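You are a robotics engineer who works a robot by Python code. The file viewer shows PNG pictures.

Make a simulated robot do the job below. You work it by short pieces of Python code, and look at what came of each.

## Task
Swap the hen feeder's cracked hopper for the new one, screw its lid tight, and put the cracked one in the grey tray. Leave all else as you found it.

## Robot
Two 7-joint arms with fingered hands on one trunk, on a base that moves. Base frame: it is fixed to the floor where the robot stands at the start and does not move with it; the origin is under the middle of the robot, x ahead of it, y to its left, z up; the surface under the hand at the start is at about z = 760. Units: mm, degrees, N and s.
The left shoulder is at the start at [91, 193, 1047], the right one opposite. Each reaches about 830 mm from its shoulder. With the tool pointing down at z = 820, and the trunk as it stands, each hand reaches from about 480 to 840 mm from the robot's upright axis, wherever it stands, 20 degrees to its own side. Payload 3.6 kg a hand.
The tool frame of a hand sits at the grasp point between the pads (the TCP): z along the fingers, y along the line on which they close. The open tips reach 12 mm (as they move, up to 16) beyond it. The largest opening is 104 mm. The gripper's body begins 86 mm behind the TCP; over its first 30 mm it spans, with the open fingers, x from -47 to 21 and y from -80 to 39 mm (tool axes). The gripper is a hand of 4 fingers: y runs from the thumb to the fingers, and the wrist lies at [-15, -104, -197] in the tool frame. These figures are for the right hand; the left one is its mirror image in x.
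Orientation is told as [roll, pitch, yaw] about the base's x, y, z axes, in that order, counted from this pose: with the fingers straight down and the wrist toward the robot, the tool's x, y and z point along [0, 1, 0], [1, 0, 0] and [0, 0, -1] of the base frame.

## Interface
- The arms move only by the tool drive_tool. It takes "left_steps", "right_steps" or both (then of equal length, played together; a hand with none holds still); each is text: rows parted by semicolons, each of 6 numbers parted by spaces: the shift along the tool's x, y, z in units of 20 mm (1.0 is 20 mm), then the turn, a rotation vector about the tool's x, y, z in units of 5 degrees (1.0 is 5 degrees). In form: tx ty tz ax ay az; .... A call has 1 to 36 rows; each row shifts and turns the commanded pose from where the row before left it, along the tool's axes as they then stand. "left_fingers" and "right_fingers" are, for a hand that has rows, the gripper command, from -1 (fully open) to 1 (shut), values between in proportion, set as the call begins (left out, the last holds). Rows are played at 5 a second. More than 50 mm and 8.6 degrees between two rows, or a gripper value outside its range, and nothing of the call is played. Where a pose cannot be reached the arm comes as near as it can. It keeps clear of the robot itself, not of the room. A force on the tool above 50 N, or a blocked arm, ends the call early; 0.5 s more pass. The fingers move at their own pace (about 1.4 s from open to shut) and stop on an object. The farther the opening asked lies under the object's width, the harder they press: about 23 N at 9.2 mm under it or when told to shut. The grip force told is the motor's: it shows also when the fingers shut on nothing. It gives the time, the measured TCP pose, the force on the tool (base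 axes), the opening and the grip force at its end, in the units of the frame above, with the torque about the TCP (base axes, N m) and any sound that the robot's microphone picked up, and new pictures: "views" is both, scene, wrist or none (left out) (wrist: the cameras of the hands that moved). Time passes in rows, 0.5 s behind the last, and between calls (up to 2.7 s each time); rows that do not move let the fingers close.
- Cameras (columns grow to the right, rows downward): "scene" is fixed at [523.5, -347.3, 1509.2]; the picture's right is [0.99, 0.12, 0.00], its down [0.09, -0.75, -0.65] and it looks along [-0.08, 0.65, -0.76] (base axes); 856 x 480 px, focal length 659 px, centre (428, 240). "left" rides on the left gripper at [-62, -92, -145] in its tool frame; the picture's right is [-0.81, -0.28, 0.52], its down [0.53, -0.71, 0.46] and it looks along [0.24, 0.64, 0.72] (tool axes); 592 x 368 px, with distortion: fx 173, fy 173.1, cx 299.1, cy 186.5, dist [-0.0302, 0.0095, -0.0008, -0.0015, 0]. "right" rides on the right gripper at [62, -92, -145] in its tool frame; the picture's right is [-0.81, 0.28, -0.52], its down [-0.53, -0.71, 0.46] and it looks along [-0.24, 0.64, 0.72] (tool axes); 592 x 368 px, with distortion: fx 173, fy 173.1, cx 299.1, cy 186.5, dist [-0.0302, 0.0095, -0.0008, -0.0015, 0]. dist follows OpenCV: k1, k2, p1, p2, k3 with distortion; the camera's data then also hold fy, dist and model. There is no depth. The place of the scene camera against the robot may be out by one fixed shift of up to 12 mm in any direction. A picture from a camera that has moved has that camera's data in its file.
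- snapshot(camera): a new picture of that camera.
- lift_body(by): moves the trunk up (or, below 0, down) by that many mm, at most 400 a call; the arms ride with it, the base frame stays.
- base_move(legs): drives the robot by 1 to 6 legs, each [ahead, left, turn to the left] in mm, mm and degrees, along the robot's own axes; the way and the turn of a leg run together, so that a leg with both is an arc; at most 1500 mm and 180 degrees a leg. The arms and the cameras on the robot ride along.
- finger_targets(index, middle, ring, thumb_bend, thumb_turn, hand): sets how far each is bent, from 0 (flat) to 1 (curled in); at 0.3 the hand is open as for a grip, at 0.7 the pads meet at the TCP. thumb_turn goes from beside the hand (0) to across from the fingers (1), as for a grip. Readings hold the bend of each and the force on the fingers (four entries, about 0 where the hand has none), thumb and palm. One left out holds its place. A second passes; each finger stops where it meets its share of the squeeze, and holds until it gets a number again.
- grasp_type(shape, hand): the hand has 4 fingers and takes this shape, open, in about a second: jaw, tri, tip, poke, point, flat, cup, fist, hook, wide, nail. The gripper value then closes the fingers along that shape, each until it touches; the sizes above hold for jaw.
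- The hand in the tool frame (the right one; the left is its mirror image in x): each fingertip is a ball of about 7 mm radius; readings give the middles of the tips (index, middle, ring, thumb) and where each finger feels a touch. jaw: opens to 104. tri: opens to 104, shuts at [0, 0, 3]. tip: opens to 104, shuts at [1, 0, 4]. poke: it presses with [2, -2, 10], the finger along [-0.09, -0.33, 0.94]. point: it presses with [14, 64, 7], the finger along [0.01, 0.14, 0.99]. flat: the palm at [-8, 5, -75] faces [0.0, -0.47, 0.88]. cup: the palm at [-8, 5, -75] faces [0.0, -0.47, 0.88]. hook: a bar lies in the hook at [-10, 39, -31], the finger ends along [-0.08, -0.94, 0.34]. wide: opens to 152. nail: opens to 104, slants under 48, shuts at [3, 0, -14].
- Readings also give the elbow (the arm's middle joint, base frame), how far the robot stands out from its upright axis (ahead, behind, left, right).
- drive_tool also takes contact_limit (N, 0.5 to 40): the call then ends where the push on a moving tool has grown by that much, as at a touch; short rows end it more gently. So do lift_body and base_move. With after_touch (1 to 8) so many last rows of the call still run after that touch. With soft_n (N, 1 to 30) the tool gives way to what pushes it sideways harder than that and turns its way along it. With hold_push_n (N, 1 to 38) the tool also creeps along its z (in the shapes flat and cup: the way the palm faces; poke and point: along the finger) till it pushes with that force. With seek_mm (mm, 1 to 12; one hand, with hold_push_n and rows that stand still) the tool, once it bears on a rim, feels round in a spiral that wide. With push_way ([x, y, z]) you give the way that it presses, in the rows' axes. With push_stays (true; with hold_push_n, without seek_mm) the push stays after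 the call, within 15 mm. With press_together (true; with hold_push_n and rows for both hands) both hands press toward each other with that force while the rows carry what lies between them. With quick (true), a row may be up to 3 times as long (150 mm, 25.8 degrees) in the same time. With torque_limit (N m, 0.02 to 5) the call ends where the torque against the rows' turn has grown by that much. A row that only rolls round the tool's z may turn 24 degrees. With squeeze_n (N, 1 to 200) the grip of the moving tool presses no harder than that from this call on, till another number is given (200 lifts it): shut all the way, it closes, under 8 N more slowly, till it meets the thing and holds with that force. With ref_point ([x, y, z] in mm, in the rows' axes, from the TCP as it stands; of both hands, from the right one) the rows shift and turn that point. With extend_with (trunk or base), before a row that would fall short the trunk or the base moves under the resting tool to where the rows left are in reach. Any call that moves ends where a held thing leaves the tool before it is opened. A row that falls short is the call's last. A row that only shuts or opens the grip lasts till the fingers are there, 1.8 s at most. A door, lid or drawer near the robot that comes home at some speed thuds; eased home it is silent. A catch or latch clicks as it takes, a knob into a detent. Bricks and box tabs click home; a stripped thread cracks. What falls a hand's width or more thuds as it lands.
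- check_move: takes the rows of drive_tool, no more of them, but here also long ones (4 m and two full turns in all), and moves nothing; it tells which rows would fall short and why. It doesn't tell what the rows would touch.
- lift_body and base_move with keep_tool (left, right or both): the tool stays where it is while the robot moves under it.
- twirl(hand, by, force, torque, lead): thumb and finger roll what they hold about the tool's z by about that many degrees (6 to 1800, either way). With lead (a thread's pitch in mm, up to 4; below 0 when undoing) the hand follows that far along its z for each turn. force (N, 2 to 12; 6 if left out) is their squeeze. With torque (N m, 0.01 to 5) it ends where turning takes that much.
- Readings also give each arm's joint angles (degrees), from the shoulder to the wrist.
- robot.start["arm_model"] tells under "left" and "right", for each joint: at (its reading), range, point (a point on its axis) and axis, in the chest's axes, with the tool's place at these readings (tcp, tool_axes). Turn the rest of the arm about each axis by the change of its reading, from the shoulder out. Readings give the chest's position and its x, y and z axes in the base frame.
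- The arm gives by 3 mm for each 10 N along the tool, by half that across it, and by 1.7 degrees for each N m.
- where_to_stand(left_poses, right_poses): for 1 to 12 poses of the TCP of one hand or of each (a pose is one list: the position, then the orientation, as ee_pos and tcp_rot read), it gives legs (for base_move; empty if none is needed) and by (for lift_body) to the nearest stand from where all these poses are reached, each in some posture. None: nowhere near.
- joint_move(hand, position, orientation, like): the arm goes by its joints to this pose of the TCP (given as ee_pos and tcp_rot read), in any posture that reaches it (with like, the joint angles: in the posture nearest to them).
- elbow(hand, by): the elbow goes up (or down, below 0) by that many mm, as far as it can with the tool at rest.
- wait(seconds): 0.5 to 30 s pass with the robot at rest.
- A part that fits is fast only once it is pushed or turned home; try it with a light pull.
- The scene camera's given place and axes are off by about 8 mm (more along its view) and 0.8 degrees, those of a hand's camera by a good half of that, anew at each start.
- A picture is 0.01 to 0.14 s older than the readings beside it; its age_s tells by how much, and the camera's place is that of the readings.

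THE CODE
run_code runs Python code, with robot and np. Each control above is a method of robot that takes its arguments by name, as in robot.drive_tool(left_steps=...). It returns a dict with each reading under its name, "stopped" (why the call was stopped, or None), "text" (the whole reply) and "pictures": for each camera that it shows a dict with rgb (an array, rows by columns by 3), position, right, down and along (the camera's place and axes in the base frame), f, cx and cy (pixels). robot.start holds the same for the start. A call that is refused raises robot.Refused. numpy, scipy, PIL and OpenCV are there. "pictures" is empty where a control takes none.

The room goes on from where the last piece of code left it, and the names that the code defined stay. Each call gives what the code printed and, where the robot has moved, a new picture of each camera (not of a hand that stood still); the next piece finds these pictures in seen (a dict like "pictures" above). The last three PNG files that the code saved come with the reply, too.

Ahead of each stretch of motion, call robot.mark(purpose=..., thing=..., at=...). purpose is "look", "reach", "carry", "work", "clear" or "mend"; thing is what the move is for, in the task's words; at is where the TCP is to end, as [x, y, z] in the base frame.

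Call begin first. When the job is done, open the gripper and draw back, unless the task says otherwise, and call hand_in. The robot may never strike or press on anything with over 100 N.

Request:
begin()

```text
The code runs in /workdir/runs/start0.
time_s: 0.0
left_ee_pos: [444.2, 257.7, 1005.6]
left_tcp_rot: [0.0, 0.0, 0.2]
left_contact_force: [0.1, 0.6, 0.1]
left_wrist_torque: [0.03, -0.03, -0.04]
left_opening: 104.0
left_grip_force: 0.1
left_shape: jaw
left_bend: [0.3, 0.3, 0.3, 0.3, 0.97]
left_finger forces: [0.0, 0.0, 0.0, 0.0, 0.1, 0.1]
left_fingertips: [[-5.9, 57.4, 3.1], [11.2, 59.0, 3.5], [28.0, 59.8, -0.4], [-0.7, -59.2, 1.9]]
left_joint angles: [99.1, 59.0, -19.7, 130.6, 74.4, -115.2, 49.6]
left_elbow: [253.7, 455.1, 998.0]
right_ee_pos: [460.4, -174.3, 1019.5]
right_tcp_rot: [0.1, 0.0, 0.0]
right_contact_force: [0.5, 0.2, -0.1]
right_wrist_torque: [0.02, -0.02, 0.01]
right_opening: 103.5
right_grip_force: 0.1
right_shape: jaw
right_bend: [0.3, 0.3, 0.3, 0.3, 0.97]
right_finger forces: [0.1, 0.1, 0.0, 0.1, 0.0, 0.1]
right_fingertips: [[6.1, 58.3, 3.0], [-10.7, 58.8, 4.4], [-27.1, 58.7, -0.4], [-0.1, -58.3, 2.2]]
right_joint angles: [118.3, 48.8, -42.4, 128.3, -106.1, 115.0, -115.9]
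right_elbow: [314.1, -414.1, 1041.5]
trunk travel left (down, up): [-275.0, 261.0]
robot x, y, heading: [-0.7, -0.3, 0.0]
stands out: [536.0, 288.0, 533.0, 489.0]
chest position: [75.6, -0.1, 1058.3]
chest axes: [[0.8142, 0.0, -0.5806], [0.0, 1.0, 0.0], [0.5806, 0.0, 0.8142]]
at 0 s; pictures: scene, right, left
```

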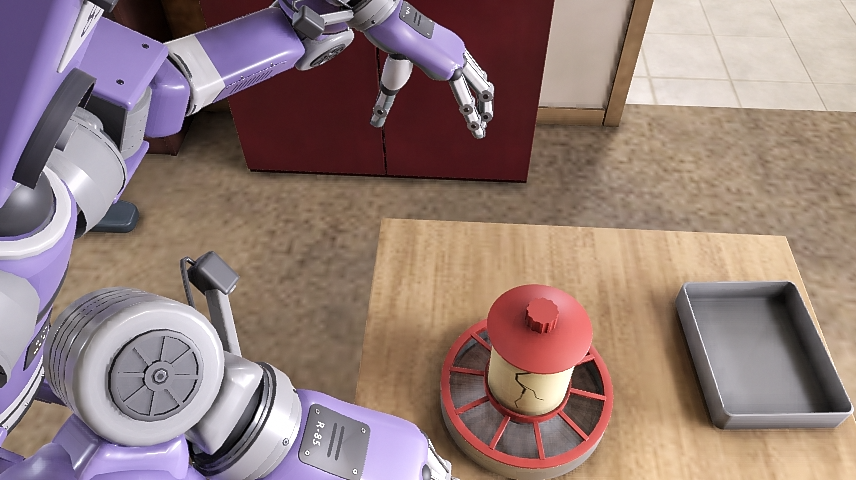

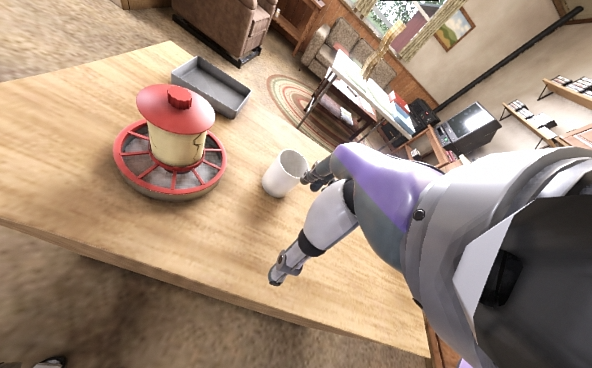

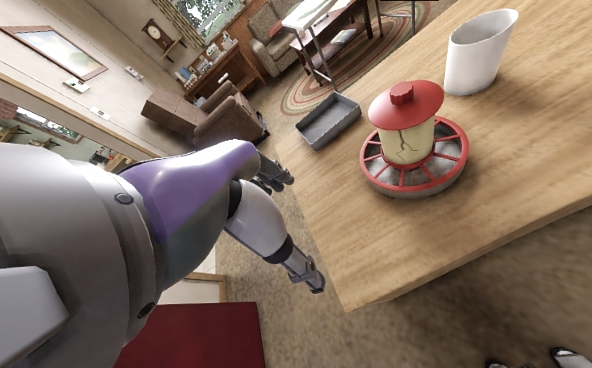

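```python
from PIL import Image
import cv2, json
S=robot.start
print(S.keys())
P0=S['pictures']
for k,p in P0.items():
    print(k,{a:(b if a!='rgb' else b.shape) for a,b in p.items()})
print(S['arm_model'])
def crop(p,box,s,name):
    im=Image.fromarray(p['rgb'] if isinstance(p,dict) else p).crop(box)
    im=im.resize((int(im.width*s),int(im.height*s)),Image.LANCZOS); im.save(name)
crop(P0['scene'],(420,260,640,480),4.5,'a.png')
crop(P0['right'],(100,50,340,220),5,'b.png')
crop(P0['left'],(280,0,540,210),4.5,'c.png')
```

```text
dict_keys(['stopped', 'text', 'time_s', 'left_ee_pos', 'left_tcp_rot', 'left_contact_force', 'left_wrist_torque', 'left_opening', 'left_grip_force', 'left_shape', 'left_bend', 'left_finger forces', 'left_fingertips', 'left_joint angles', 'left_elbow', 'right_ee_pos', 'right_tcp_rot', 'right_contact_force', 'right_wrist_torque', 'right_opening', 'right_grip_force', 'right_shape', 'right_bend', 'right_finger forces', 'right_fingertips', 'right_joint angles', 'right_elbow', 'trunk travel left (down, up)', 'robot x, y, heading', 'stands out', 'chest position', 'chest axes', 'pictures', 'arm_model'])
scene {'position': array([ 523.5, -347.3, 1509.2]), 'right': array([0.9928, 0.12  , 0.    ]), 'down': array([ 0.0911, -0.7543, -0.6502]), 'along': array([-0.078 ,  0.6455, -0.7597]), 'f': 659.4, 'cx': 428.0, 'cy': 240.0, 'age_s': 0.037, 'rgb': (480, 856, 3)}
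right {'position': array([ 368. , -111.5, 1164.2]), 'right': array([ 0.2755, -0.8106,  0.5167]), 'down': array([-0.7133, -0.5327, -0.4553]), 'along': array([ 0.6444, -0.2431, -0.7251]), 'f': 173.0, 'cx': 299.1, 'cy': 186.5, 'fy': 173.1, 'dist': array([-0.0302,  0.0095, -0.0008, -0.0015,  0.    ]), 'model': 'radial', 'age_s': 0.024, 'rgb': (368, 592, 3)}
left {'position': array([ 351.8,  194.1, 1151. ]), 'right': array([-0.2727, -0.8109, -0.5178]), 'down': array([-0.7147,  0.531 , -0.4552]), 'along': array([ 0.644 ,  0.246 , -0.7244]), 'f': 173.0, 'cx': 299.1, 'cy': 186.5, 'fy': 173.1, 'dist': array([-0.0302,  0.0095, -0.0008, -0.0015,  0.    ]), 'model': 'radial', 'age_s': 0.021, 'rgb': (368, 592, 3)}
{'left': {'at': [99.12, 58.96, -19.67, 130.6, 74.38, -115.17, 49.65], 'range': [[-66.0, 170.0], [-23.0, 147.0], [-147.0, 147.0], [2.0, 144.0], [-164.0, 164.0], [-115.0, 115.0], [-172.0, 172.0]], 'point': [[20.0, 124.6, 0.0], [20.0, 192.6, 0.0], [67.7, 272.8, 7.7], [182.8, 454.9, 53.9], [175.6, 407.0, 137.6], [130.8, 272.0, 272.2], [183.3, 272.0, 255.7]], 'axis': [[0.0, -1.0, 0.0], [-0.1585, 0.0, 0.9874], [-0.5092, -0.8568, -0.0817], [0.8499, -0.4856, -0.2044], [0.2286, 0.6894, -0.6874], [-0.2283, -0.6485, -0.7262], [-0.9537, -0.0009, 0.3006]], 'slides': [False, False, False, False, False, False, False], 'tcp': [330.4, 257.1, 172.3], 'tool_axes': [[-0.0012, 1.0, -0.001], [0.8141, 0.0016, 0.5808], [0.5808, -0.0001, -0.8141]]}, 'right': {'at': [118.3, 48.8, -42.36, 128.35, -106.05, 115.02, -115.92], 'range': [[-66.0, 170.0], [-23.0, 147.0], [-147.0, 147.0], [2.0, 144.0], [-164.0, 164.0], [-115.0, 115.0], [-172.0, 172.0]], 'point': [[20.0, -124.6, 0.0], [20.0, -192.6, 0.0], [74.3, -263.0, 29.2], [203.8, -414.4, 123.4], [192.5, -348.5, 193.2], [136.8, -188.9, 292.1], [189.3, -188.9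, 275.6]], 'axis': [[0.0, -1.0, 0.0], [0.474, 0.0, -0.8805], [0.58, -0.7524, 0.3122], [-0.809, -0.4867, 0.3297], [-0.2845, 0.8149, 0.505], [-0.2707, 0.4371, -0.8577], [0.9537, 0.0003, -0.3008]], 'slides': [False, False, False, False, False, False, False], 'tcp': [336.4, -173.9, 192.2], 'tool_axes': [[-0.0003, 1.0, 0.0], [0.8142, 0.0003, 0.5806], [0.5806, 0.0002, -0.8142]]}}
at 0 s; pictures: a.png, b.png, c.png
```

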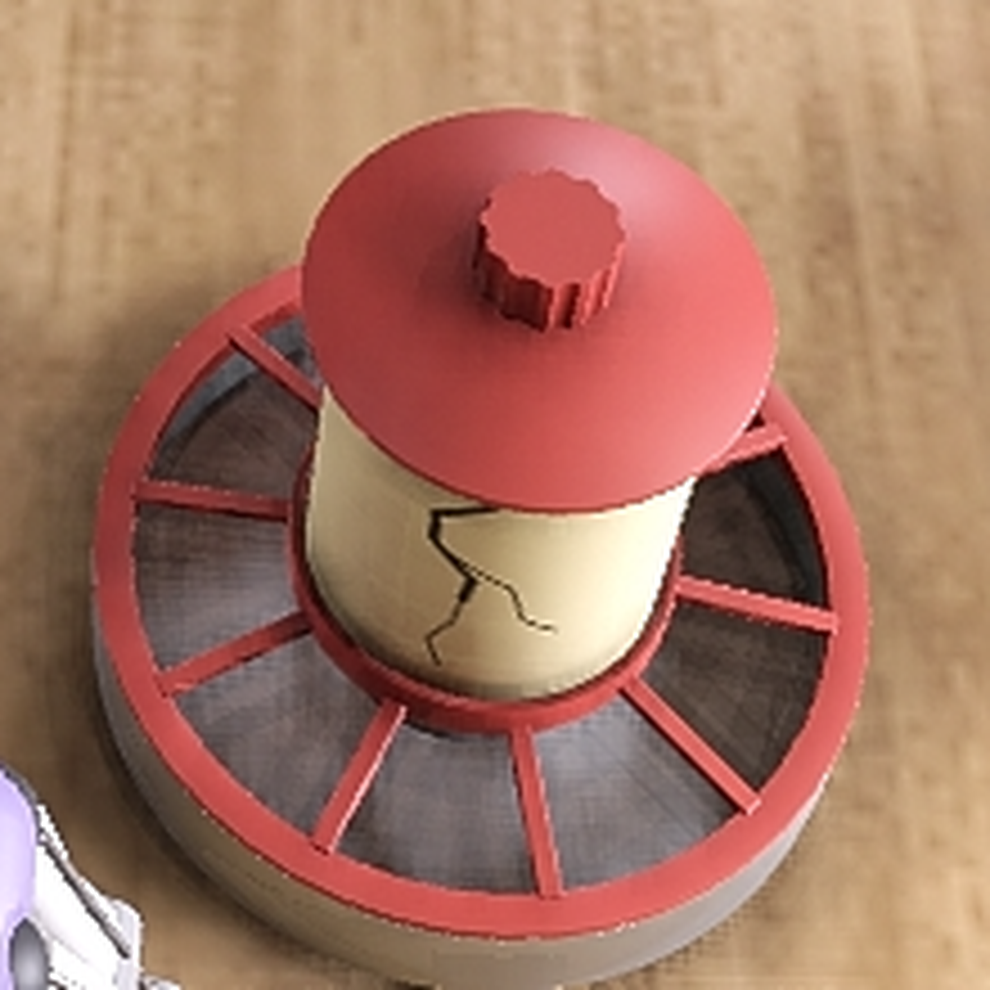

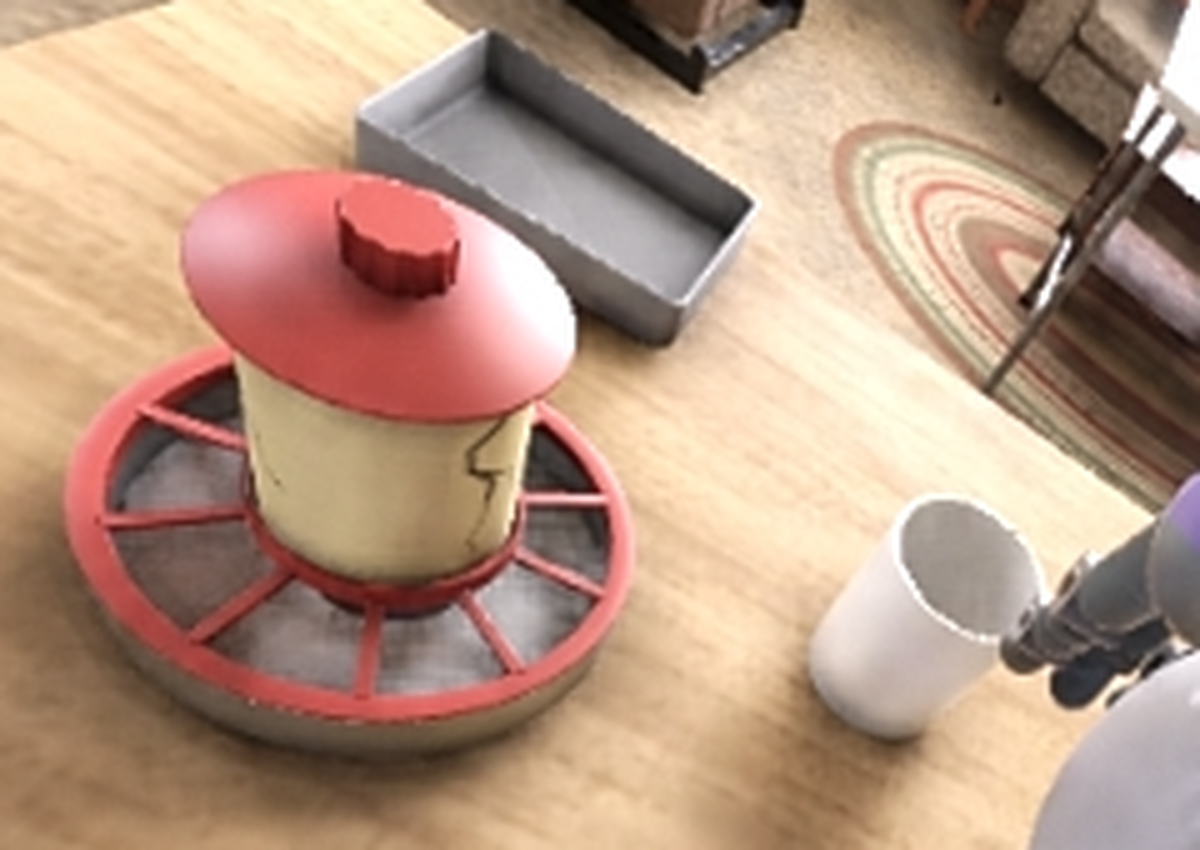

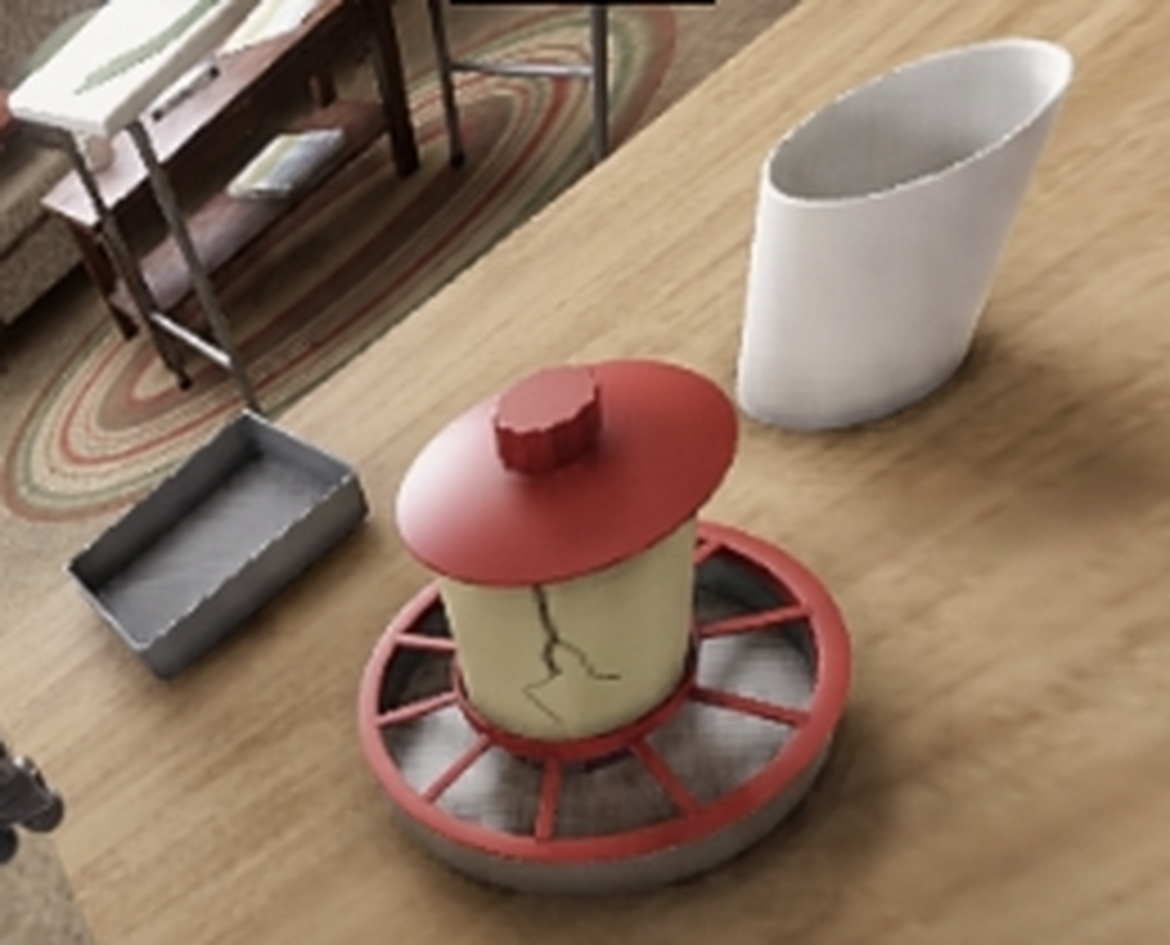

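```python
from scipy.optimize import least_squares
from scipy.spatial.transform import Rotation as Rot
np.set_printoptions(precision=1,suppress=True,linewidth=160)
def proj(p,X):
    X=np.atleast_2d(np.array(X,float))-p['position']
    x=X@p['right'];y=X@p['down'];z=X@p['along']
    x=x/z;y=y/z
    if 'dist' in p:
        k1,k2,p1,p2,k3=p['dist'];r2=x*x+y*y
        s=1+k1*r2+k2*r2*r2+k3*r2**3
        x,y=x*s+2*p1*x*y+p2*(r2+2*x*x), y*s+p1*(r2+2*y*y)+2*p2*x*y
    return np.stack([p['cx']+p['f']*x,p['cy']+p.get('fy',p['f'])*y],1)
def ray(p,u,v):
    xd=(u-p['cx'])/p['f'];yd=(v-p['cy'])/p.get('fy',p['f'])
    x,y=xd,yd
    if 'dist' in p:
        k1,k2,p1,p2,k3=p['dist']
        for i in range(50):
            r2=x*x+y*y;s=1+k1*r2+k2*r2*r2+k3*r2**3
            x=(xd-(2*p1*x*y+p2*(r2+2*x*x)))/s;y=(yd-(p1*(r2+2*y*y)+2*p2*x*y))/s
    d=p['along']+x*p['right']+y*p['down']
    return p['position'],d/np.linalg.norm(d)
def onz(p,u,v,z):
    o,d=ray(p,u,v);return o+d*(z-o[2])/d[2]
def tri(obs):
    A=np.zeros((3,3));b=np.zeros(3);R=[]
    for p,u,v in obs:
        o,d=ray(p,u,v);M=np.eye(3)-np.outer(d,d);A+=M;b+=M@o;R.append((o,M))
    X=np.linalg.solve(A,b)
    return X,[round(float(np.linalg.norm(M@(X-o))),1) for o,M in R]
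sc,pr,pl=P0['scene'],P0['right'],P0['left']
def A(x,y):return (sc,420+x/4.5-.5,260+y/4.5-.5)
def B(x,y):return (pr,100+x/5-.5,50+y/5-.5)
def C(x,y):return (pl,280+x/4.5-.5,y/4.5-.5)
print('knob',tri([A(553,228),B(398,218),C(547,398)]),tri([B(398,218),C(547,398)]))
def fitc(pts,x0,fixz=None):
    def res(q):
        r=[]
        for p,u,v in pts:
            z=q[2] if fixz is None else fixz
            X=onz(p,u,v,z);r.append(np.hypot(X[0]-q[0],X[1]-q[1])-q[3])
        return r
    s=least_squares(res,x0);return s.x,np.array(s.fun)
lid=[A(302,290),A(520,107),A(778,330),A(560,513),A(400,465),A(690,478),A(360,165),A(700,180),
 B(181,245),B(576,330),B(440,422),B(300,388),B(215,320),B(540,395),
 C(396,510),C(480,585),C(600,568),C(700,505),C(739,430),C(700,372)]
print('lid',fitc(lid,[600,0,900,55]))
pan=[A(92,560),A(870,640),A(540,940),A(300,880),A(750,858),A(150,380),A(830,460),
B(65,495),B(360,722),B(635,550),B(180,670),B(560,672),B(130,395),
C(360,715),C(560,861),C(851,650),C(750,805),C(420,815),C(790,555)]
print('pan',fitc(pan,[600,0,800,100]))
ring=[A(288,540),A(500,733),A(682,580),A(370,690),A(620,692),B(245,510),B(385,608),B(520,540),B(470,592),B(290,575),C(455,690),C(560,762),C(695,685),C(490,742),C(640,742)]
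print('ring',fitc(ring,[600,0,800,50]))
top=[B(893,550),B(940,495),B(1000,520),B(1047,590),B(985,640),B(925,605),C(762,175),C(830,208),C(950,175),C(1075,65),C(1020,38),C(900,65),C(820,112)]
print('new top',fitc(top,[600,-200,880,40]))
bot=[B(810,665),B(835,715),B(885,740),B(915,730),C(740,400),C(810,432),C(900,415),C(965,365)]
print('new bot',fitc(bot,[600,-200,760,40]))
print('tray')
print(tri([(sc,683,283),B(358,108),C(143,647)]))
print(tri([(sc,795,282),B(487,30),C(68,570)]))
print(tri([(sc,853,414),B(760,203),C(248,411)]))
print(tri([(sc,724,417),B(680,307),C(357,472)]))
print('table')
print(tri([(sc,382,218),(pl,346,311)]), tri([(sc,787,236),(pr,171,41)]))
print(onz(pr,430,358,760),onz(sc,382,218,760),onz(sc,787,236,760))
```

```text
knob (array([591. ,  49.9, 945. ]), [3.4, 2.6, 2.2]) (array([587.2,  49.3, 946.6]), [0.8, 0.8])
lid (array([592.5,  50.7, 915.2,  56.1]), array([-2.5,  1.6,  2.1, -0.1, -0.7,  0.5, -1.7,  1.6, -0.7, -3.7,  1.1,  1.3, -0.9, -1.9, -2.3, -0.1,  1.3,  1.5,  1.9,  1.6]))
pan (array([593.2,  50.8, 789.3, 102.7]), array([-0.2,  2.5,  1.5, -0. ,  0.7, -0.5,  3.1,  0.9,  0.3, -4.7,  1.6, -3.9, -1.9, -2. ,  1.5,  2. ,  0.7, -2.4,  0.8]))
ring (array([593.1,  52.1, 791.2,  51.7]), array([-2. ,  0.2,  3.8, -1.3,  1.3,  0.1,  0.3, -3. , -2.3,  0.8, -2. ,  0.9,  2.8, -2.3,  2.6]))
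new top (array([ 686.8, -175.2,  870.5,   44.5]), array([ 0.2, -1.1, -3.2, -0.1, -1.1, -1.4,  1.5,  1.3,  0.9, -0.1,  0.5,  3.1, -0.4]))
new bot (array([ 687.5, -175. ,  753.6,   43.6]), array([-1.6, -1. ,  0.4, -2.2,  1.1, -0.5,  1.7,  2. ]))
tray
(array([800.7, 227.4, 789.4]), [2.7, 2.9, 2.0])
(array([954.1, 253.3, 780.9]), [5.3, 7.5, 4.9])
(array([975.2,  59.6, 784.6]), [3.6, 5.5, 3.7])
(array([826.6,  40.4, 783.3]), [2.2, 3.9, 2.1])
table
(array([368.1, 330.9, 752.6]), [1.5, 1.5]) (array([1000.2,  388. ,  728.4]), [2.8, 2.8])
[ 435.6 -841.4  760. ] [370.9 325.  760. ] [981.5 361.9 760. ]
at 0 s; pictures: none, as the robot has not moved
```

```python
def wts(**k):
    try:
        r=robot.where_to_stand(**k);return r['text']
    except Exception as e: return 'ERR '+str(e)
print(wts(left_poses=[[875,145,850,0,0,0]]))
print(wts(left_poses=[[875,145,850,0,0,0],[592,50,885,0,0,0],[592,50,1040,0,0,0],[687,-175,850,0,0,-30]]))
print(wts(right_poses=[[875,145,850,0,0,25]]))
for yaw in range(-150,181,30):
    print(yaw,'R',wts(right_poses=[[592,50,937,0,0,yaw]])[:100].replace('\n',' '),'| L',wts(left_poses=[[592,50,937,0,0,yaw]])[:100].replace('\n',' '))
```

```text
legs: [[75.0, 75.0, 0.0], [0.0, 0.0, -60.0]]
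by: 0.0
legs: [[75.0, 0.0, 0.0], [0.0, 0.0, -30.0]]
by: 0.0
legs: [[75.0, 75.0, 0.0], [0.0, 0.0, 60.0]]
by: 0.0
-150 R legs: [[75.0, 75.0, 0.0], [0.0, 0.0, 30.0]] by: 0.0 | L legs: [[75.0, -75.0, 0.0], [0.0, 0.0, -15.0]] by: 0.0
-120 R legs: [[75.0, 75.0, 0.0], [0.0, 0.0, 15.0]] by: 0.0 | L legs: [[75.0, 0.0, 0.0], [0.0, 0.0, -15.0]] by: 0.0
-90 R legs: [[75.0, 150.0, 0.0]] by: 0.0 | L legs: [[75.0, 0.0, 0.0]] by: 0.0
-60 R legs: [[75.0, 75.0, 0.0]] by: 0.0 | L legs: [] by: 0.0
-30 R legs: [[75.0, 0.0, 0.0]] by: 0.0 | L legs: [] by: 0.0
0 R legs: [] by: 0.0 | L legs: [] by: 0.0
30 R legs: [] by: 0.0 | L legs: [] by: 0.0
60 R legs: [[0.0, 75.0, 0.0]] by: 0.0 | L legs: [[75.0, 0.0, 0.0]] by: 0.0
90 R legs: [[75.0, 0.0, 0.0]] by: 0.0 | L legs: [[75.0, -75.0, 0.0]] by: 0.0
120 R legs: [[75.0, 0.0, 0.0], [0.0, 0.0, 15.0]] by: 0.0 | L legs: [[75.0, -150.0, 0.0]] by: 0.0
150 R legs: [[75.0, 0.0, 0.0], [0.0, 0.0, 30.0]] by: 0.0 | L legs: [[75.0, -75.0, 0.0], [0.0, 0.0, -15.0]] by: 0.0
180 R legs: [[75.0, 75.0, 0.0], [0.0, 0.0, 30.0]] by: 0.0 | L legs: [[75.0, 0.0, 0.0], [0.0, 0.0, -30.0]] by: 0.0
at 0 s; pictures: scene
```

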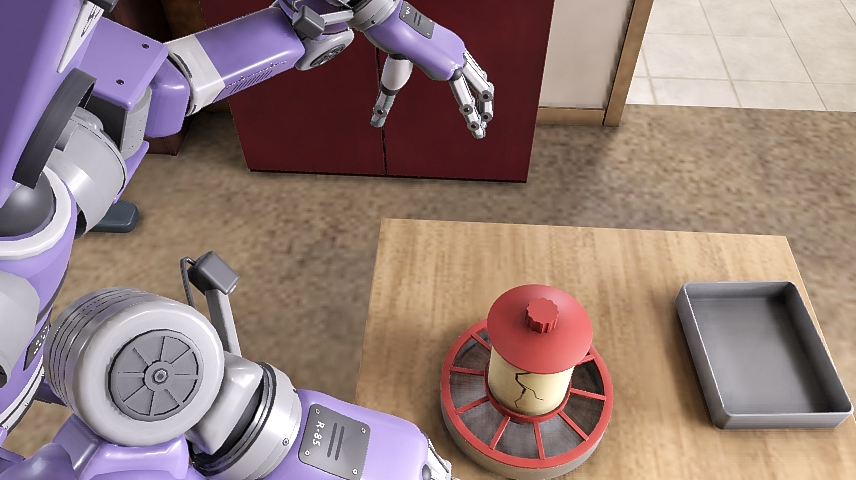

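```python
R0=np.array([[0,1,0],[1,0,0],[0,0,-1.]]).T
def Rm(rpy): return Rot.from_euler('xyz',rpy,degrees=True).as_matrix()@R0
def rpy(R): return Rot.from_matrix(R@R0.T).as_euler('xyz',degrees=True)
last=S
def pose(h,r=None):
    r=r or last
    return np.array(r[h+'_ee_pos'],float),Rm(r[h+'_tcp_rot'])
def rows_from(poses,start):
    p,R=start;out=[]
    for q,Q in poses:
        t=R.T@(q-p)/20; a=Rot.from_matrix(R.T@Q).as_rotvec(degrees=True)/5
        out.append(' '.join('%.4f'%v for v in [*t,*a]));p,R=q,Q
    return '; '.join(out)
def chk(h,wps,start=None):
    ps=[(np.array(w[:3],float),Rm(w[3:])) for w in wps]
    try: return robot.check_move(**{h+'_steps':rows_from(ps,start or pose(h))})['text']
    except Exception as e: return 'ERR '+str(e)
AM=S['arm_model']
def fk(h,q,chest=None):
    m=AM[h];cp=np.array((chest or last)['chest position']);CA=np.array((chest or last)['chest axes']).T
    R=np.eye(3);t=np.zeros(3);pts=[]
    for i in range(7):
        a=np.array(m['axis'][i]);a/=np.linalg.norm(a);p=np.array(m['point'][i])
        pts.append(cp+CA@(R@p+t))
        Ri=Rot.from_rotvec(a*np.radians(q[i]-m['at'][i])).as_matrix()
        t=t+R@(p-Ri@p);R=R@Ri
    return cp+CA@(R@np.array(m['tcp'])+t),CA@R@np.array(m['tool_axes']).T,pts
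def ik(h,p,R,q0,chest=None,w=0.02):
    lo,hi=np.array(AM[h]['range']).T
    q0=np.clip(q0,lo+.01,hi-.01)
    def f(q):
        a,b,_=fk(h,q,chest)
        return np.r_[a-p,3*Rot.from_matrix(b@R.T).as_rotvec(degrees=True),w*(q-q0)]
    s=least_squares(f,q0,bounds=(lo,hi));return s.x,np.linalg.norm(s.fun[:6])
print(fk('left',S['left_joint angles']))
for h in('right','left'):
  for sg in(1,-1):
    q=np.array(S[h+'_joint angles'])
    for y in range(0,121,20):
        q,e=ik(h,np.array([592,50,937.]),Rm([0,0,sg*y]),q);print(h,sg*y,q,round(e,1),fk(h,q)[2][3])
print(chk('right',[[592,50,1000,0,0,0],[592,50,937,0,0,0]]+[[592,50,937,0,0,y] for y in range(15,120,15)]))
print(chk('right',[[592,50,1000,0,0,0],[592,50,937,0,0,0]]+[[592,50,937,0,0,-y] for y in range(15,120,15)]))
print(chk('left',[[592,50,1000,0,0,0],[592,50,937,0,0,0]]+[[592,50,937,0,0,y] for y in range(15,120,15)]))
print(chk('left',[[592,50,1000,0,0,0],[592,50,937,0,0,0]]+[[592,50,937,0,0,-y] for y in range(15,120,15)]))
```

```text
(array([ 444.5,  257.3, 1006.4]), array([[-0.,  1., -0.],
       [ 1.,  0.,  0.],
       [ 0., -0., -1.]]), [array([  91.9,  124.5, 1046.7]), array([  91.9,  192.5, 1046.7]), array([ 135.1,  272.7, 1025.3]), array([255.6, 454.9, 996.1]), array([ 298.4,  407. , 1068.3]), array([ 340.2,  271.9, 1203.8]), array([ 373.3,  272. , 1159.9])])
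right 0 [ 120.    10.1  -66.8   90.3 -132.5  100.7 -112.8] 0.0 [ 403.4 -220.8 1028.1]
right 20 [ 118.2   14.7  -64.1   92.1 -126.1   90.3 -132.1] 0.0 [ 399.5 -246.4 1019.9]
right 40 [ 116.3   16.9  -60.7   89.3 -116.5   82.7 -155.1] 0.0 [ 396.2 -259.1 1011.9]
right 60 [ 132.6   22.9  -84.5   86.2  -90.1   61.4 -172. ] 11.3 [ 388.1 -287.1 1086.3]
right 80 [ 140.7   25.2  -96.5   95.1  -90.    49.3 -172. ] 61.4 [ 377.1 -299.5 1120.6]
right 100 [ 157.9    2.  -147.    59.4 -164.   -62.8  -90.6] 18.9 [ 368.7 -187.8 1193.5]
right 120 [ 149.3   -3.3 -147.    39.6 -164.   -84.  -102.7] 26.0 [ 385.9 -158.9 1149.8]
right 0 [ 120.    10.1  -66.8   90.3 -132.5  100.7 -112.8] 0.0 [ 403.4 -220.8 1028.1]
right -20 [ 121.2    3.9  -68.    84.1 -136.7  111.5  -96.8] 0.0 [ 405.  -186.7 1034.1]
right -40 [ 129.    -1.   -78.    73.8 -126.8  115.   -77.1] 0.0 [ 402.4 -158.8 1072. ]
right -60 [ 137.2   -7.8  -90.5   59.4 -110.7  115.   -60.8] 0.0 [ 390.8 -121.2 1108.1]
right -80 [ 142.   -18.2 -105.3   38.2  -92.8  115.   -52.1] 0.0 [ 369.8  -68.4 1120.8]
right -100 [ 144.3  -23.  -121.4   27.6  -71.3  115.   -40.5] 14.1 [ 359.5  -47.8 1121.6]
right -120 [ 145.7  -23.  -132.    25.2  -52.2  115.   -24.1] 30.1 [ 360.3  -50.8 1124.4]
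left 0 [ 108.7   21.4  -51.4  101.6   42.4 -106.7   55.1] 0.0 [383.2 285.3 978. ]
left 20 [ 113.9   18.3  -58.7   97.9   40.3 -115.    75.2] 0.0 [ 392.9  266.7 1000.6]
left 40 [ 128.1   16.9  -77.5   90.5   55.4 -115.   101.5] 0.0 [ 398.1  256.  1067.2]
left 60 [ 137.7   11.2  -91.2   79.9   70.5 -115.   121. ] 0.0 [ 396.7  224.8 1112.1]
left 80 [ 143.5    4.  -102.6   66.6   85.7 -115.   135. ] 0.0 [ 391.7  186.  1137.7]
left 100 [ 147.    -4.5 -116.5   50.3  103.8 -115.   144.3] 0.0 [ 384.1  142.1 1148.2]
left 120 [ 148.6  -16.  -147.    31.4  136.5 -115.   147.4] 2.3 [ 373.2   91.1 1140.4]
left 0 [ 108.7   21.4  -51.4  101.6   42.4 -106.7   55.1] 0.0 [383.2 285.3 978. ]
left -20 [106.9  25.1 -47.9 101.1  51.6 -97.   35.9] 0.0 [374.7 305.1 972.2]
left -40 [105.8  26.3 -44.5  96.6  62.6 -91.   13.8] 0.0 [370.8 312.3 968.8]
left -60 [106.   24.8 -41.7  88.4  73.7 -90.6  -9.7] 0.0 [373.9 305.8 970.2]
left -80 [108.2  21.2 -40.4  77.1  82.8 -95.5 -32.8] 0.0 [382.8 287.7 979.4]
left -100 [ 112.3   16.   -40.8   63.2   88.7 -103.6  -55.1] 0.0 [394.  260.3 998.5]
left -120 [ 118.3    9.3  -43.1   46.1   90.6 -113.2  -78.4] 0.0 [ 403.2  223.5 1028.6]
right hand would fall short: row 6, 7, 8, 9 (row 6: joint 7 at its end (1 is at the shoulder); short by 0.0 mm and 4.0 degrees; another posture of the arm reaches the last pose; with extend_with the robot looks for a place from which the rows are in reach)
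right fingertips at the last pose, as now bent (base frame): [[571.0, 105.0, 934.0], [587.0, 110.0, 933.0], [603.0, 115.0, 937.0], [607.0, -7.0, 935.0]]
right hand would fall short: row 8, 9 (row 8: the arm would meet the robot's body; short by 0.0 mm and 7.0 degrees; no clear posture reaches the last pose from here; it does with the base 100.0 mm ahead and 0.0 to the left; it does with the tool turned by [29.0, -8.0, 0.0] degrees about the base axes; with extend_with the robot looks for a place from which the rows are in reach)
right fingertips at the last pose, as now bent (base frame): [[582.0, -7.0, 934.0], [566.0, -4.0, 933.0], [549.0, 1.0, 937.0], [607.0, 107.0, 935.0]]
every row is in reach
left fingertips at the last pose, as now bent (base frame): [[582.0, 107.0, 935.0], [565.0, 103.0, 934.0], [549.0, 100.0, 938.0], [606.0, -8.0, 936.0]]
every row is in reach
left fingertips at the last pose, as now bent (base frame): [[570.0, -5.0, 935.0], [586.0, -11.0, 934.0], [603.0, -16.0, 938.0], [607.0, 106.0, 936.0]]
at 0 s; pictures: scene
```

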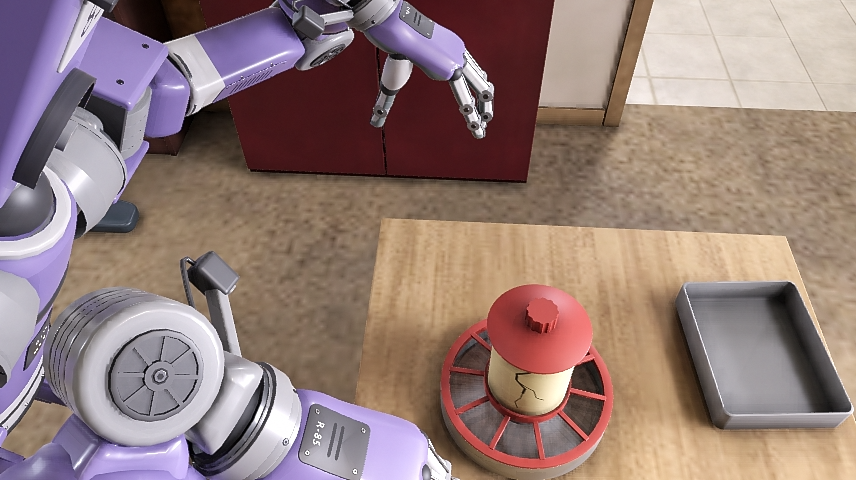

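```python
print(onz(sc,137,215,60),onz(sc,137,215,0),onz(pl,495,362,60),onz(pl,570,355,60),onz(pr,55,360,60))
crop(pl,(300,200,592,368),4,'a.png');crop(pr,(0,200,450,368),3,'b.png');crop(sc,(0,100,460,480),2.5,'c.png')
print(onz(pr,0,218,755),onz(pr,200,291,755),onz(pr,428,357,755),onz(pl,346,311,755),onz(pl,590,195,755))
print(chk('left',[[592,50,1040,0,0,0],[875,145,900,0,0,0],[875,145,850,0,0,0]]))
```

```text
[-500.9  877.3   60. ] [-543.3  928.     0. ] [ 99.8 106.4  60. ] [ 87.1 -86.1  60. ] [101.   98.3  60. ]
[377.1 142.8 755. ] [ 382.5 -142.6  755. ] [ 436.7 -840.5  755. ] [366.7 329.4 755. ] [386.1 -75.4 755. ]
left hand would fall short: row 2, 3 (row 2: the arm is stretched; short by 101.0 mm and 0.0 degrees; no clear posture reaches the last pose from here; it does with the base 200.0 mm ahead and 0.0 to the left; with extend_with the robot looks for a place from which the rows are in reach)
left fingertips at the last pose, as now bent (base frame): [[932.0, 137.0, 849.0], [933.0, 154.0, 848.0], [935.0, 171.0, 851.0], [815.0, 144.0, 849.0]]
at 0 s; pictures: scene, a.png, b.png, c.png
```

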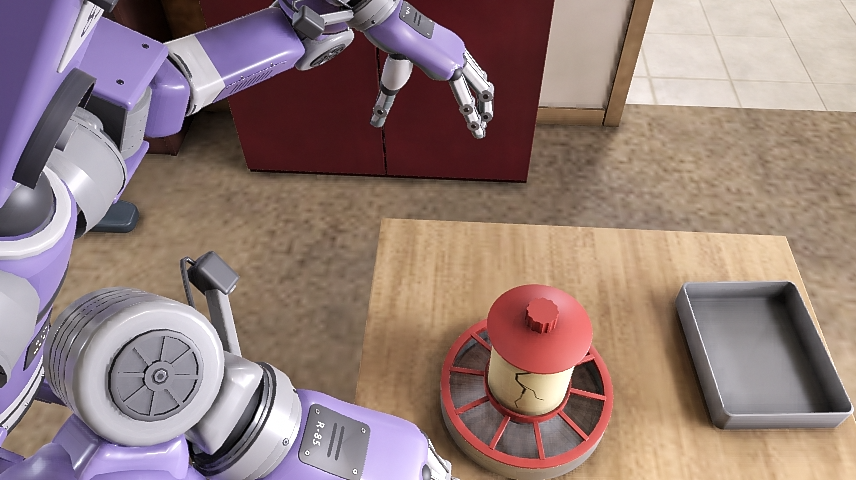

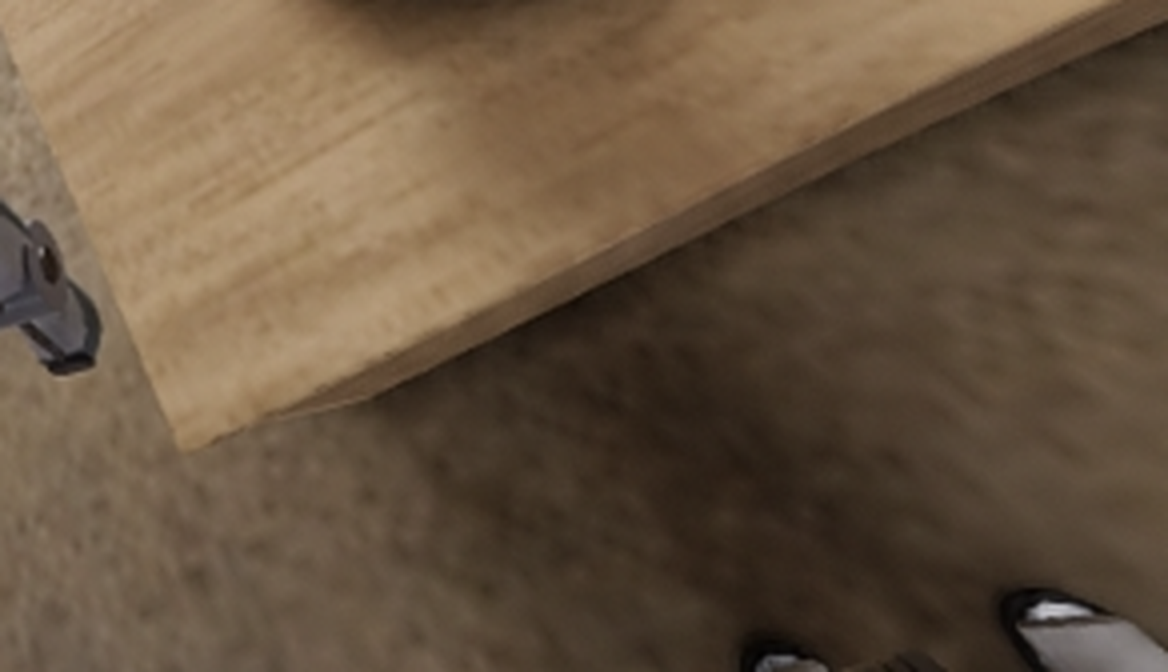

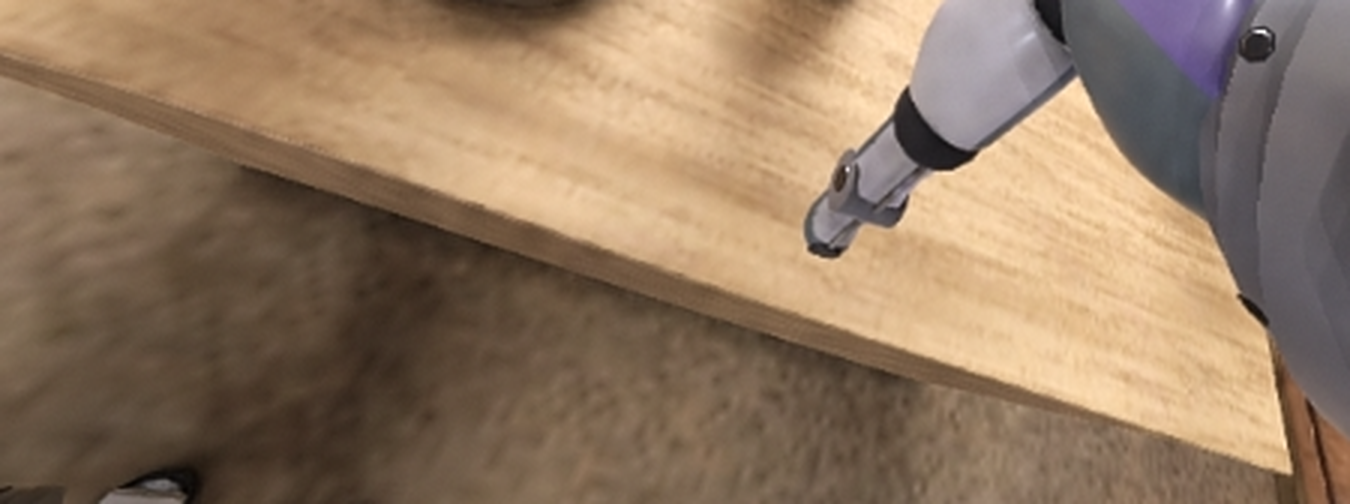

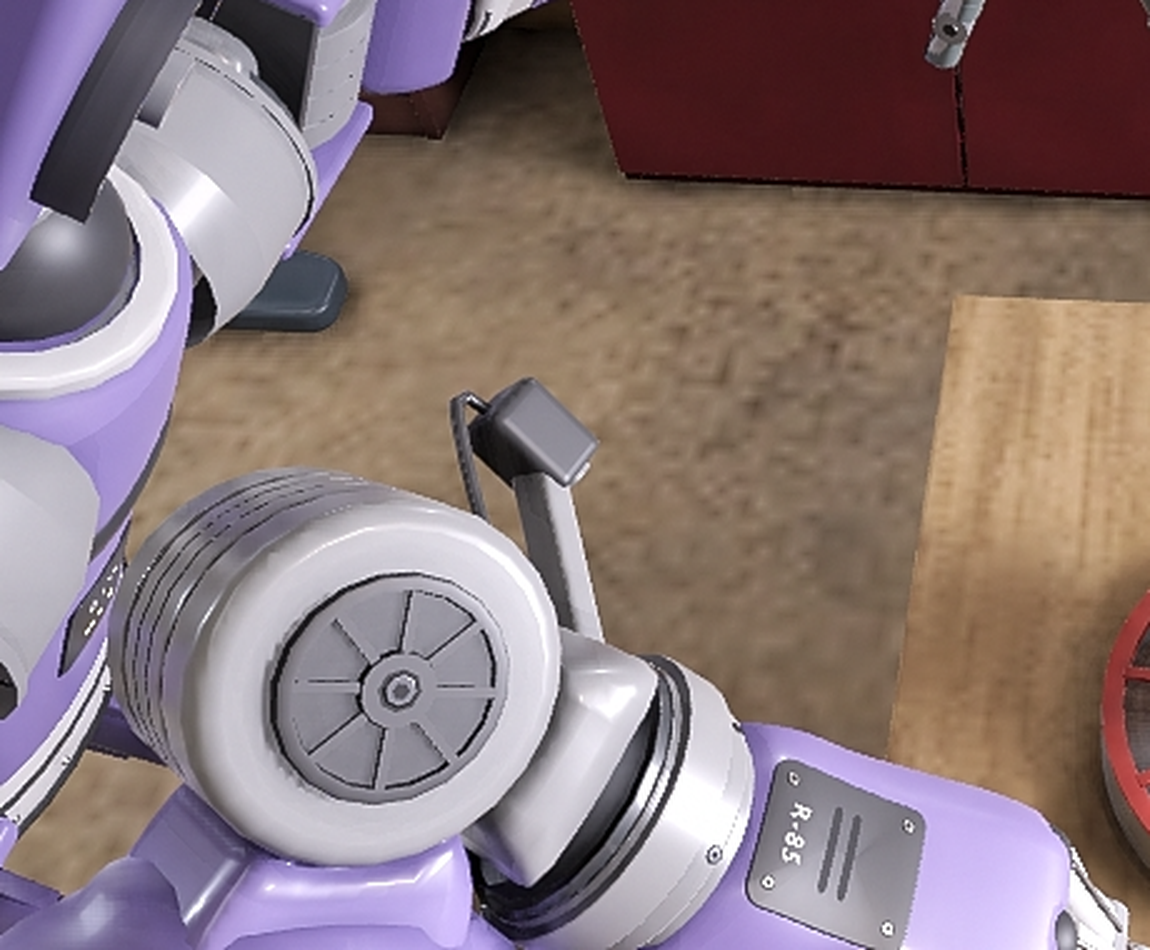

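```python
def rel(w,b):
    c,s=np.cos(np.radians(b[2])),np.sin(np.radians(b[2]))
    d=np.array(w[:2])-b[:2]
    return [c*d[0]+s*d[1],-s*d[0]+c*d[1],w[2],w[3],w[4],w[5]-b[2]]
def short(t): return t.split('\n')[0][:150]
for b in ([120,0,0],[120,60,0],[130,100,0],[100,80,-10],[130,150,0],[130,150,15]):
    b=np.array(b,float);print('---',b)
    for h in('right','left'):
        for sg in(1,-1):
            print(h,sg,short(chk(h,[rel([592,50,1000,0,0,0],b),rel([592,50,937,0,0,0],b)]+[rel([592,50,937,0,0,sg*y],b) for y in range(10,150,10)])))
    print('L tray',short(chk('left',[rel([592,50,1040,0,0,0],b),rel([875,145,920,0,0,0],b),rel([875,145,850,0,0,0],b)])))
    print('L new',short(chk('left',[rel([592,50,1040,0,0,0],b),rel([687,-175,920,0,0,-35],b),rel([687,-175,850,0,0,-35],b)])))
    print('R tray',short(chk('right',[rel([592,50,1040,0,0,0],b),rel([875,135,920,0,0,20],b),rel([875,135,850,0,0,20],b)])))
```

```text
--- [120.   0.   0.]
right 1 right hand would fall short: row 10, 11, 12, 13, 14, 15, 16 (row 10: joint 7 at its end (1 is at the shoulder); short by 0.0 mm and 8.0 degrees; anoth
right -1 every row is in reach
left 1 left hand would fall short: row 15, 16 (row 15: joint 1, 7 at its end (1 is at the shoulder); short by 1.0 mm and 5.0 degrees; another posture of the 
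left -1 every row is in reach
L tray every row is in reach
L new every row is in reach
R tray right hand would fall short: row 2, 3 (row 2: the arm is stretched; short by 43.0 mm and 3.0 degrees; no clear posture reaches the last pose from here
--- [120.  60.   0.]
right 1 right hand would fall short: row 10, 11, 12, 13, 14, 15, 16 (row 10: joint 7 at its end (1 is at the shoulder); short by 0.0 mm and 12.0 degrees; anot
right -1 every row is in reach
left 1 left hand would fall short: row 16 (row 16: joint 1, 3, 5, 7 at its end (1 is at the shoulder); short by 1.0 mm and 9.0 degrees; another posture of th
left -1 every row is in reach
L tray every row is in reach
L new left hand would fall short: row 2, 3 (row 2: the arm would meet the other arm; short by 84.0 mm and 11.0 degrees; the last pose is in reach with the t
R tray right hand would fall short: row 2, 3 (row 2: joint 7 at its end (1 is at the shoulder); short by 13.0 mm and 1.0 degrees; the last pose is in reach w
--- [130. 100.   0.]
right 1 right hand would fall short: row 9, 10, 11, 12, 13, 14, 15, 16 (row 9: joint 7 at its end (1 is at the shoulder); short by 1.0 mm and 5.0 degrees; ano
right -1 every row is in reach
left 1 left hand would fall short: row 5, 6, 7, 8, 9, 10, 11, 12, 13, 14, 15, 16 (row 5: the arm would meet the other arm; short by 0.0 mm and 5.0 degrees; a
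left -1 every row is in reach
L tray every row is in reach
L new left hand would fall short: row 2, 3 (row 2: the arm would meet the other arm; short by 234.0 mm and 30.0 degrees; the last pose is in reach with the 
R tray every row is in reach
--- [100.  80. -10.]
right 1 right hand would fall short: row 9, 10, 11, 12, 13, 14, 15, 16 (row 9: joint 7 at its end (1 is at the shoulder); short by 1.0 mm and 10.0 degrees; an
right -1 every row is in reach
left 1 left hand would fall short: row 15, 16 (row 15: joint 1, 3, 7 at its end (1 is at the shoulder); short by 2.0 mm and 6.0 degrees; another posture of t
left -1 every row is in reach
L tray every row is in reach
L new every row is in reach
R tray right hand would fall short: row 2, 3 (row 2: the arm would meet the robot's body; short by 71.0 mm and 5.0 degrees; no clear posture reaches the last
--- [130. 150.   0.]
right 1 right hand would fall short: row 9, 10, 11, 12, 13, 14, 15, 16 (row 9: joint 7 at its end (1 is at the shoulder); short by 2.0 mm and 11.0 degrees; an
right -1 every row is in reach
left 1 left hand would fall short: row 1, 2, 3, 4, 5, 6, 7, 8, 9, 10, 11, 12, 13, 14, 15, 16 (row 1: the arm would meet the other arm; short by 28.0 mm and 0
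left -1 left hand would fall short: row 1, 2, 3, 4 (row 1: the arm would meet the other arm; short by 28.0 mm and 0.0 degrees; another posture of the arm reac
L tray left hand would fall short: row 1, 2 (row 1: the arm would meet the other arm; short by 28.0 mm and 0.0 degrees; another posture of the arm reaches th
L new left hand would fall short: row 1, 2, 3 (row 1: the arm would meet the other arm; short by 28.0 mm and 0.0 degrees; no clear posture reaches the last 
R tray every row is in reach
--- [130. 150.  15.]
right 1 right hand would fall short: row 9, 10, 11, 12, 13, 14, 15, 16 (row 9: joint 7 at its end (1 is at the shoulder); short by 0.0 mm and 10.0 degrees; an
right -1 every row is in reach
left 1 left hand would fall short: row 1, 2, 3, 4, 5, 6, 7, 8, 9, 10, 11, 12, 13, 14, 15, 16 (row 1: the arm would meet the other arm; short by 127.0 mm and 
left -1 left hand would fall short: row 1, 2, 3, 4, 5, 6, 7, 8, 9, 10, 11, 12, 13, 14, 15, 16 (row 1: the arm would meet the other arm; short by 127.0 mm and 
L tray left hand would fall short: row 1, 2, 3 (row 1: the arm would meet the other arm; short by 123.0 mm and 4.0 degrees; no clear posture reaches the last
L new left hand would fall short: row 1, 2, 3 (row 1: the arm would meet the other arm; short by 123.0 mm and 4.0 degrees; no clear posture reaches the last
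R tray every row is in reach
at 0 s; pictures: scene
```

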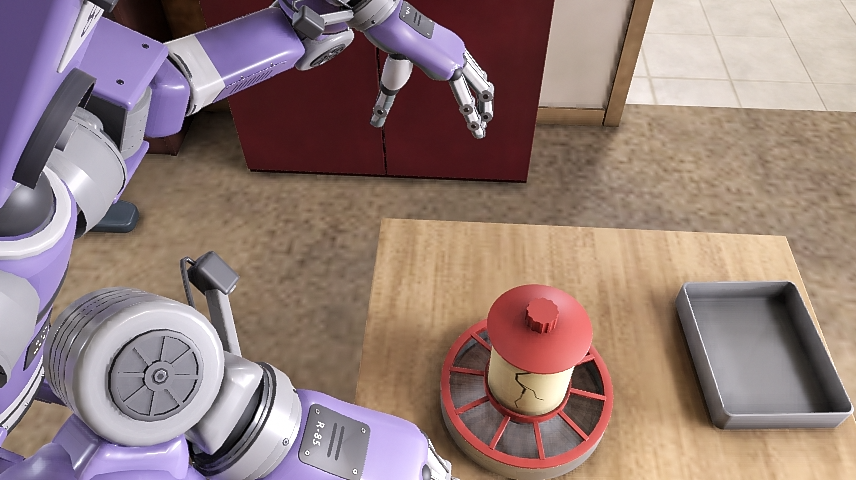

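```python
from scipy.interpolate import PchipInterpolator
def show(r,hs=('left','right')):
    global last
    last=r
    print('t',r.get('time_s'),'stopped:',r.get('stopped'),'base',r.get('robot x, y, heading'),'chest',r.get('chest position'))
    for h in hs:
        print(h,r[h+'_ee_pos'],r[h+'_tcp_rot'],'F',r[h+'_contact_force'],'T',r[h+'_wrist_torque'],'open',r[h+'_opening'],'grip',r[h+'_grip_force'],'ff',r[h+'_finger forces'])
        print('   tips',r[h+'_fingertips'],'q',r[h+'_joint angles'],'elbow',r[h+'_elbow'])
    for l in r['text'].split('\n'):
        if not l.startswith(('left_','right_','time_s','trunk travel','robot x','stands out','chest')): print('  |',l)
    return r
robot.mark(purpose='reach',thing="hen feeder's lid",at=[585,-174,1019])
r=show(robot.base_move(legs=[[125,0,0]]))
P1={c:robot.snapshot(camera=c)['pictures'][c] for c in('scene','left','right')}
```

```text
t 3.3 stopped: stopped in leg 1: the robot was blocked (base on something outside, ahead, 0.09 m up); the commanded pose is now the measured one base [113.7, 1.9, 0.1] chest [185.4, 0.0, 1058.6]
left [554.8, 258.1, 1007.1] [0.0, 0.1, 0.3] F [0.0, 0.2, 0.3] T [0.02, -0.01, -0.01] open 104.0 grip 0.0 ff [0.0, 0.0, 0.1, 0.0, 0.0, 0.0]
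   tips [[-5.9, 57.4, 3.1], [11.2, 59.0, 3.5], [28.0, 59.8, -0.4], [-0.7, -59.2, 1.9]] q [99.1, 59.0, -19.7, 130.6, 74.4, -115.2, 49.6] elbow [362.4, 458.4, 995.6]
right [571.1, -173.1, 1019.0] [0.1, 0.1, 0.1] F [-0.5, -0.4, 0.5] T [0.0, 0.02, 0.0] open 104.2 grip 0.1 ff [0.0, 0.0, 0.0, 0.1, 0.0, 0.1]
   tips [[6.1, 58.3, 3.0], [-10.7, 58.8, 4.4], [-27.1, 58.7, -0.4], [-0.1, -58.3, 2.2]] q [118.3, 48.8, -42.4, 128.3, -106.1, 115.0, -115.9] elbow [424.7, -413.3, 1040.4]
  | stops so far: 1
  | stopped in leg 1: the robot was blocked (base on something outside, ahead, 0.09 m up); the commanded pose is now the measured one
at 3 s; pictures: scene, right, left
```

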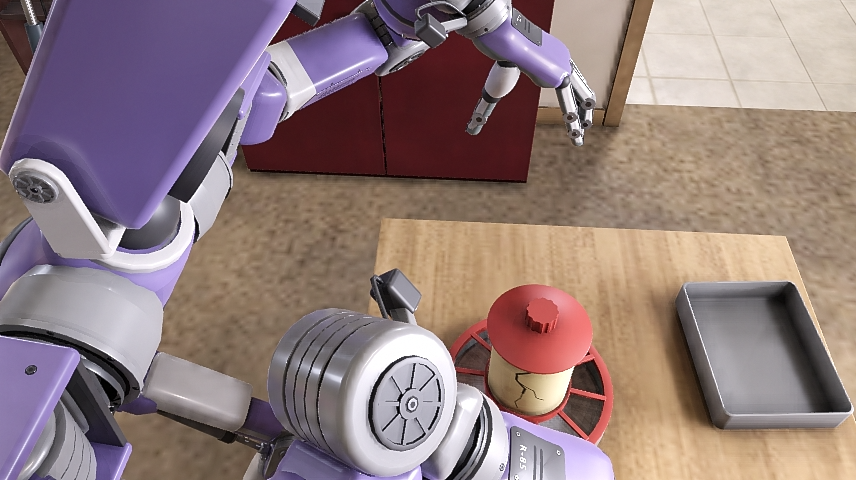

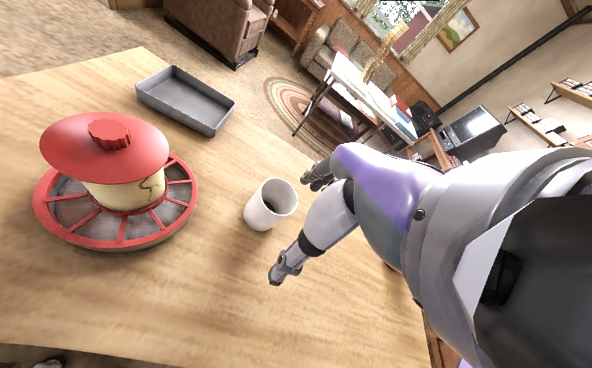

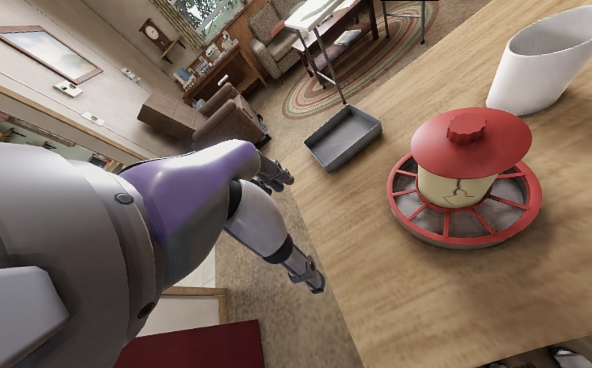

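```python
def shift(a,b,box):
    g=lambda p:cv2.cvtColor(p['rgb'][box[1]:box[3],box[0]:box[2]],cv2.COLOR_RGB2GRAY).astype(np.float32)
    return cv2.phaseCorrelate(g(a),g(b))
print(shift(sc,P1['scene'],(660,220,856,440)),shift(sc,P1['scene'],(480,280,600,400)))
crop(P1['right'],(20,90,320,270),4,'a.png');crop(P1['left'],(372,0,592,260),4,'b.png')
print(P1['right']['position'],P1['left']['position'])
print(short(chk('left',[[592,50,1040,0,0,0],[880,145,920,0,0,0],[880,145,850,0,0,0]])))
```

```text
((0.007839601242764616, 0.48812969560583497), 0.9948844419691297) ((-0.0398407328639081, 0.035117258176363464), 0.8672750479645199)
[ 479.7 -111.4 1164. ] [ 462.6  195.  1151.6]
every row is in reach
at 3 s; pictures: scene, a.png, b.png
```

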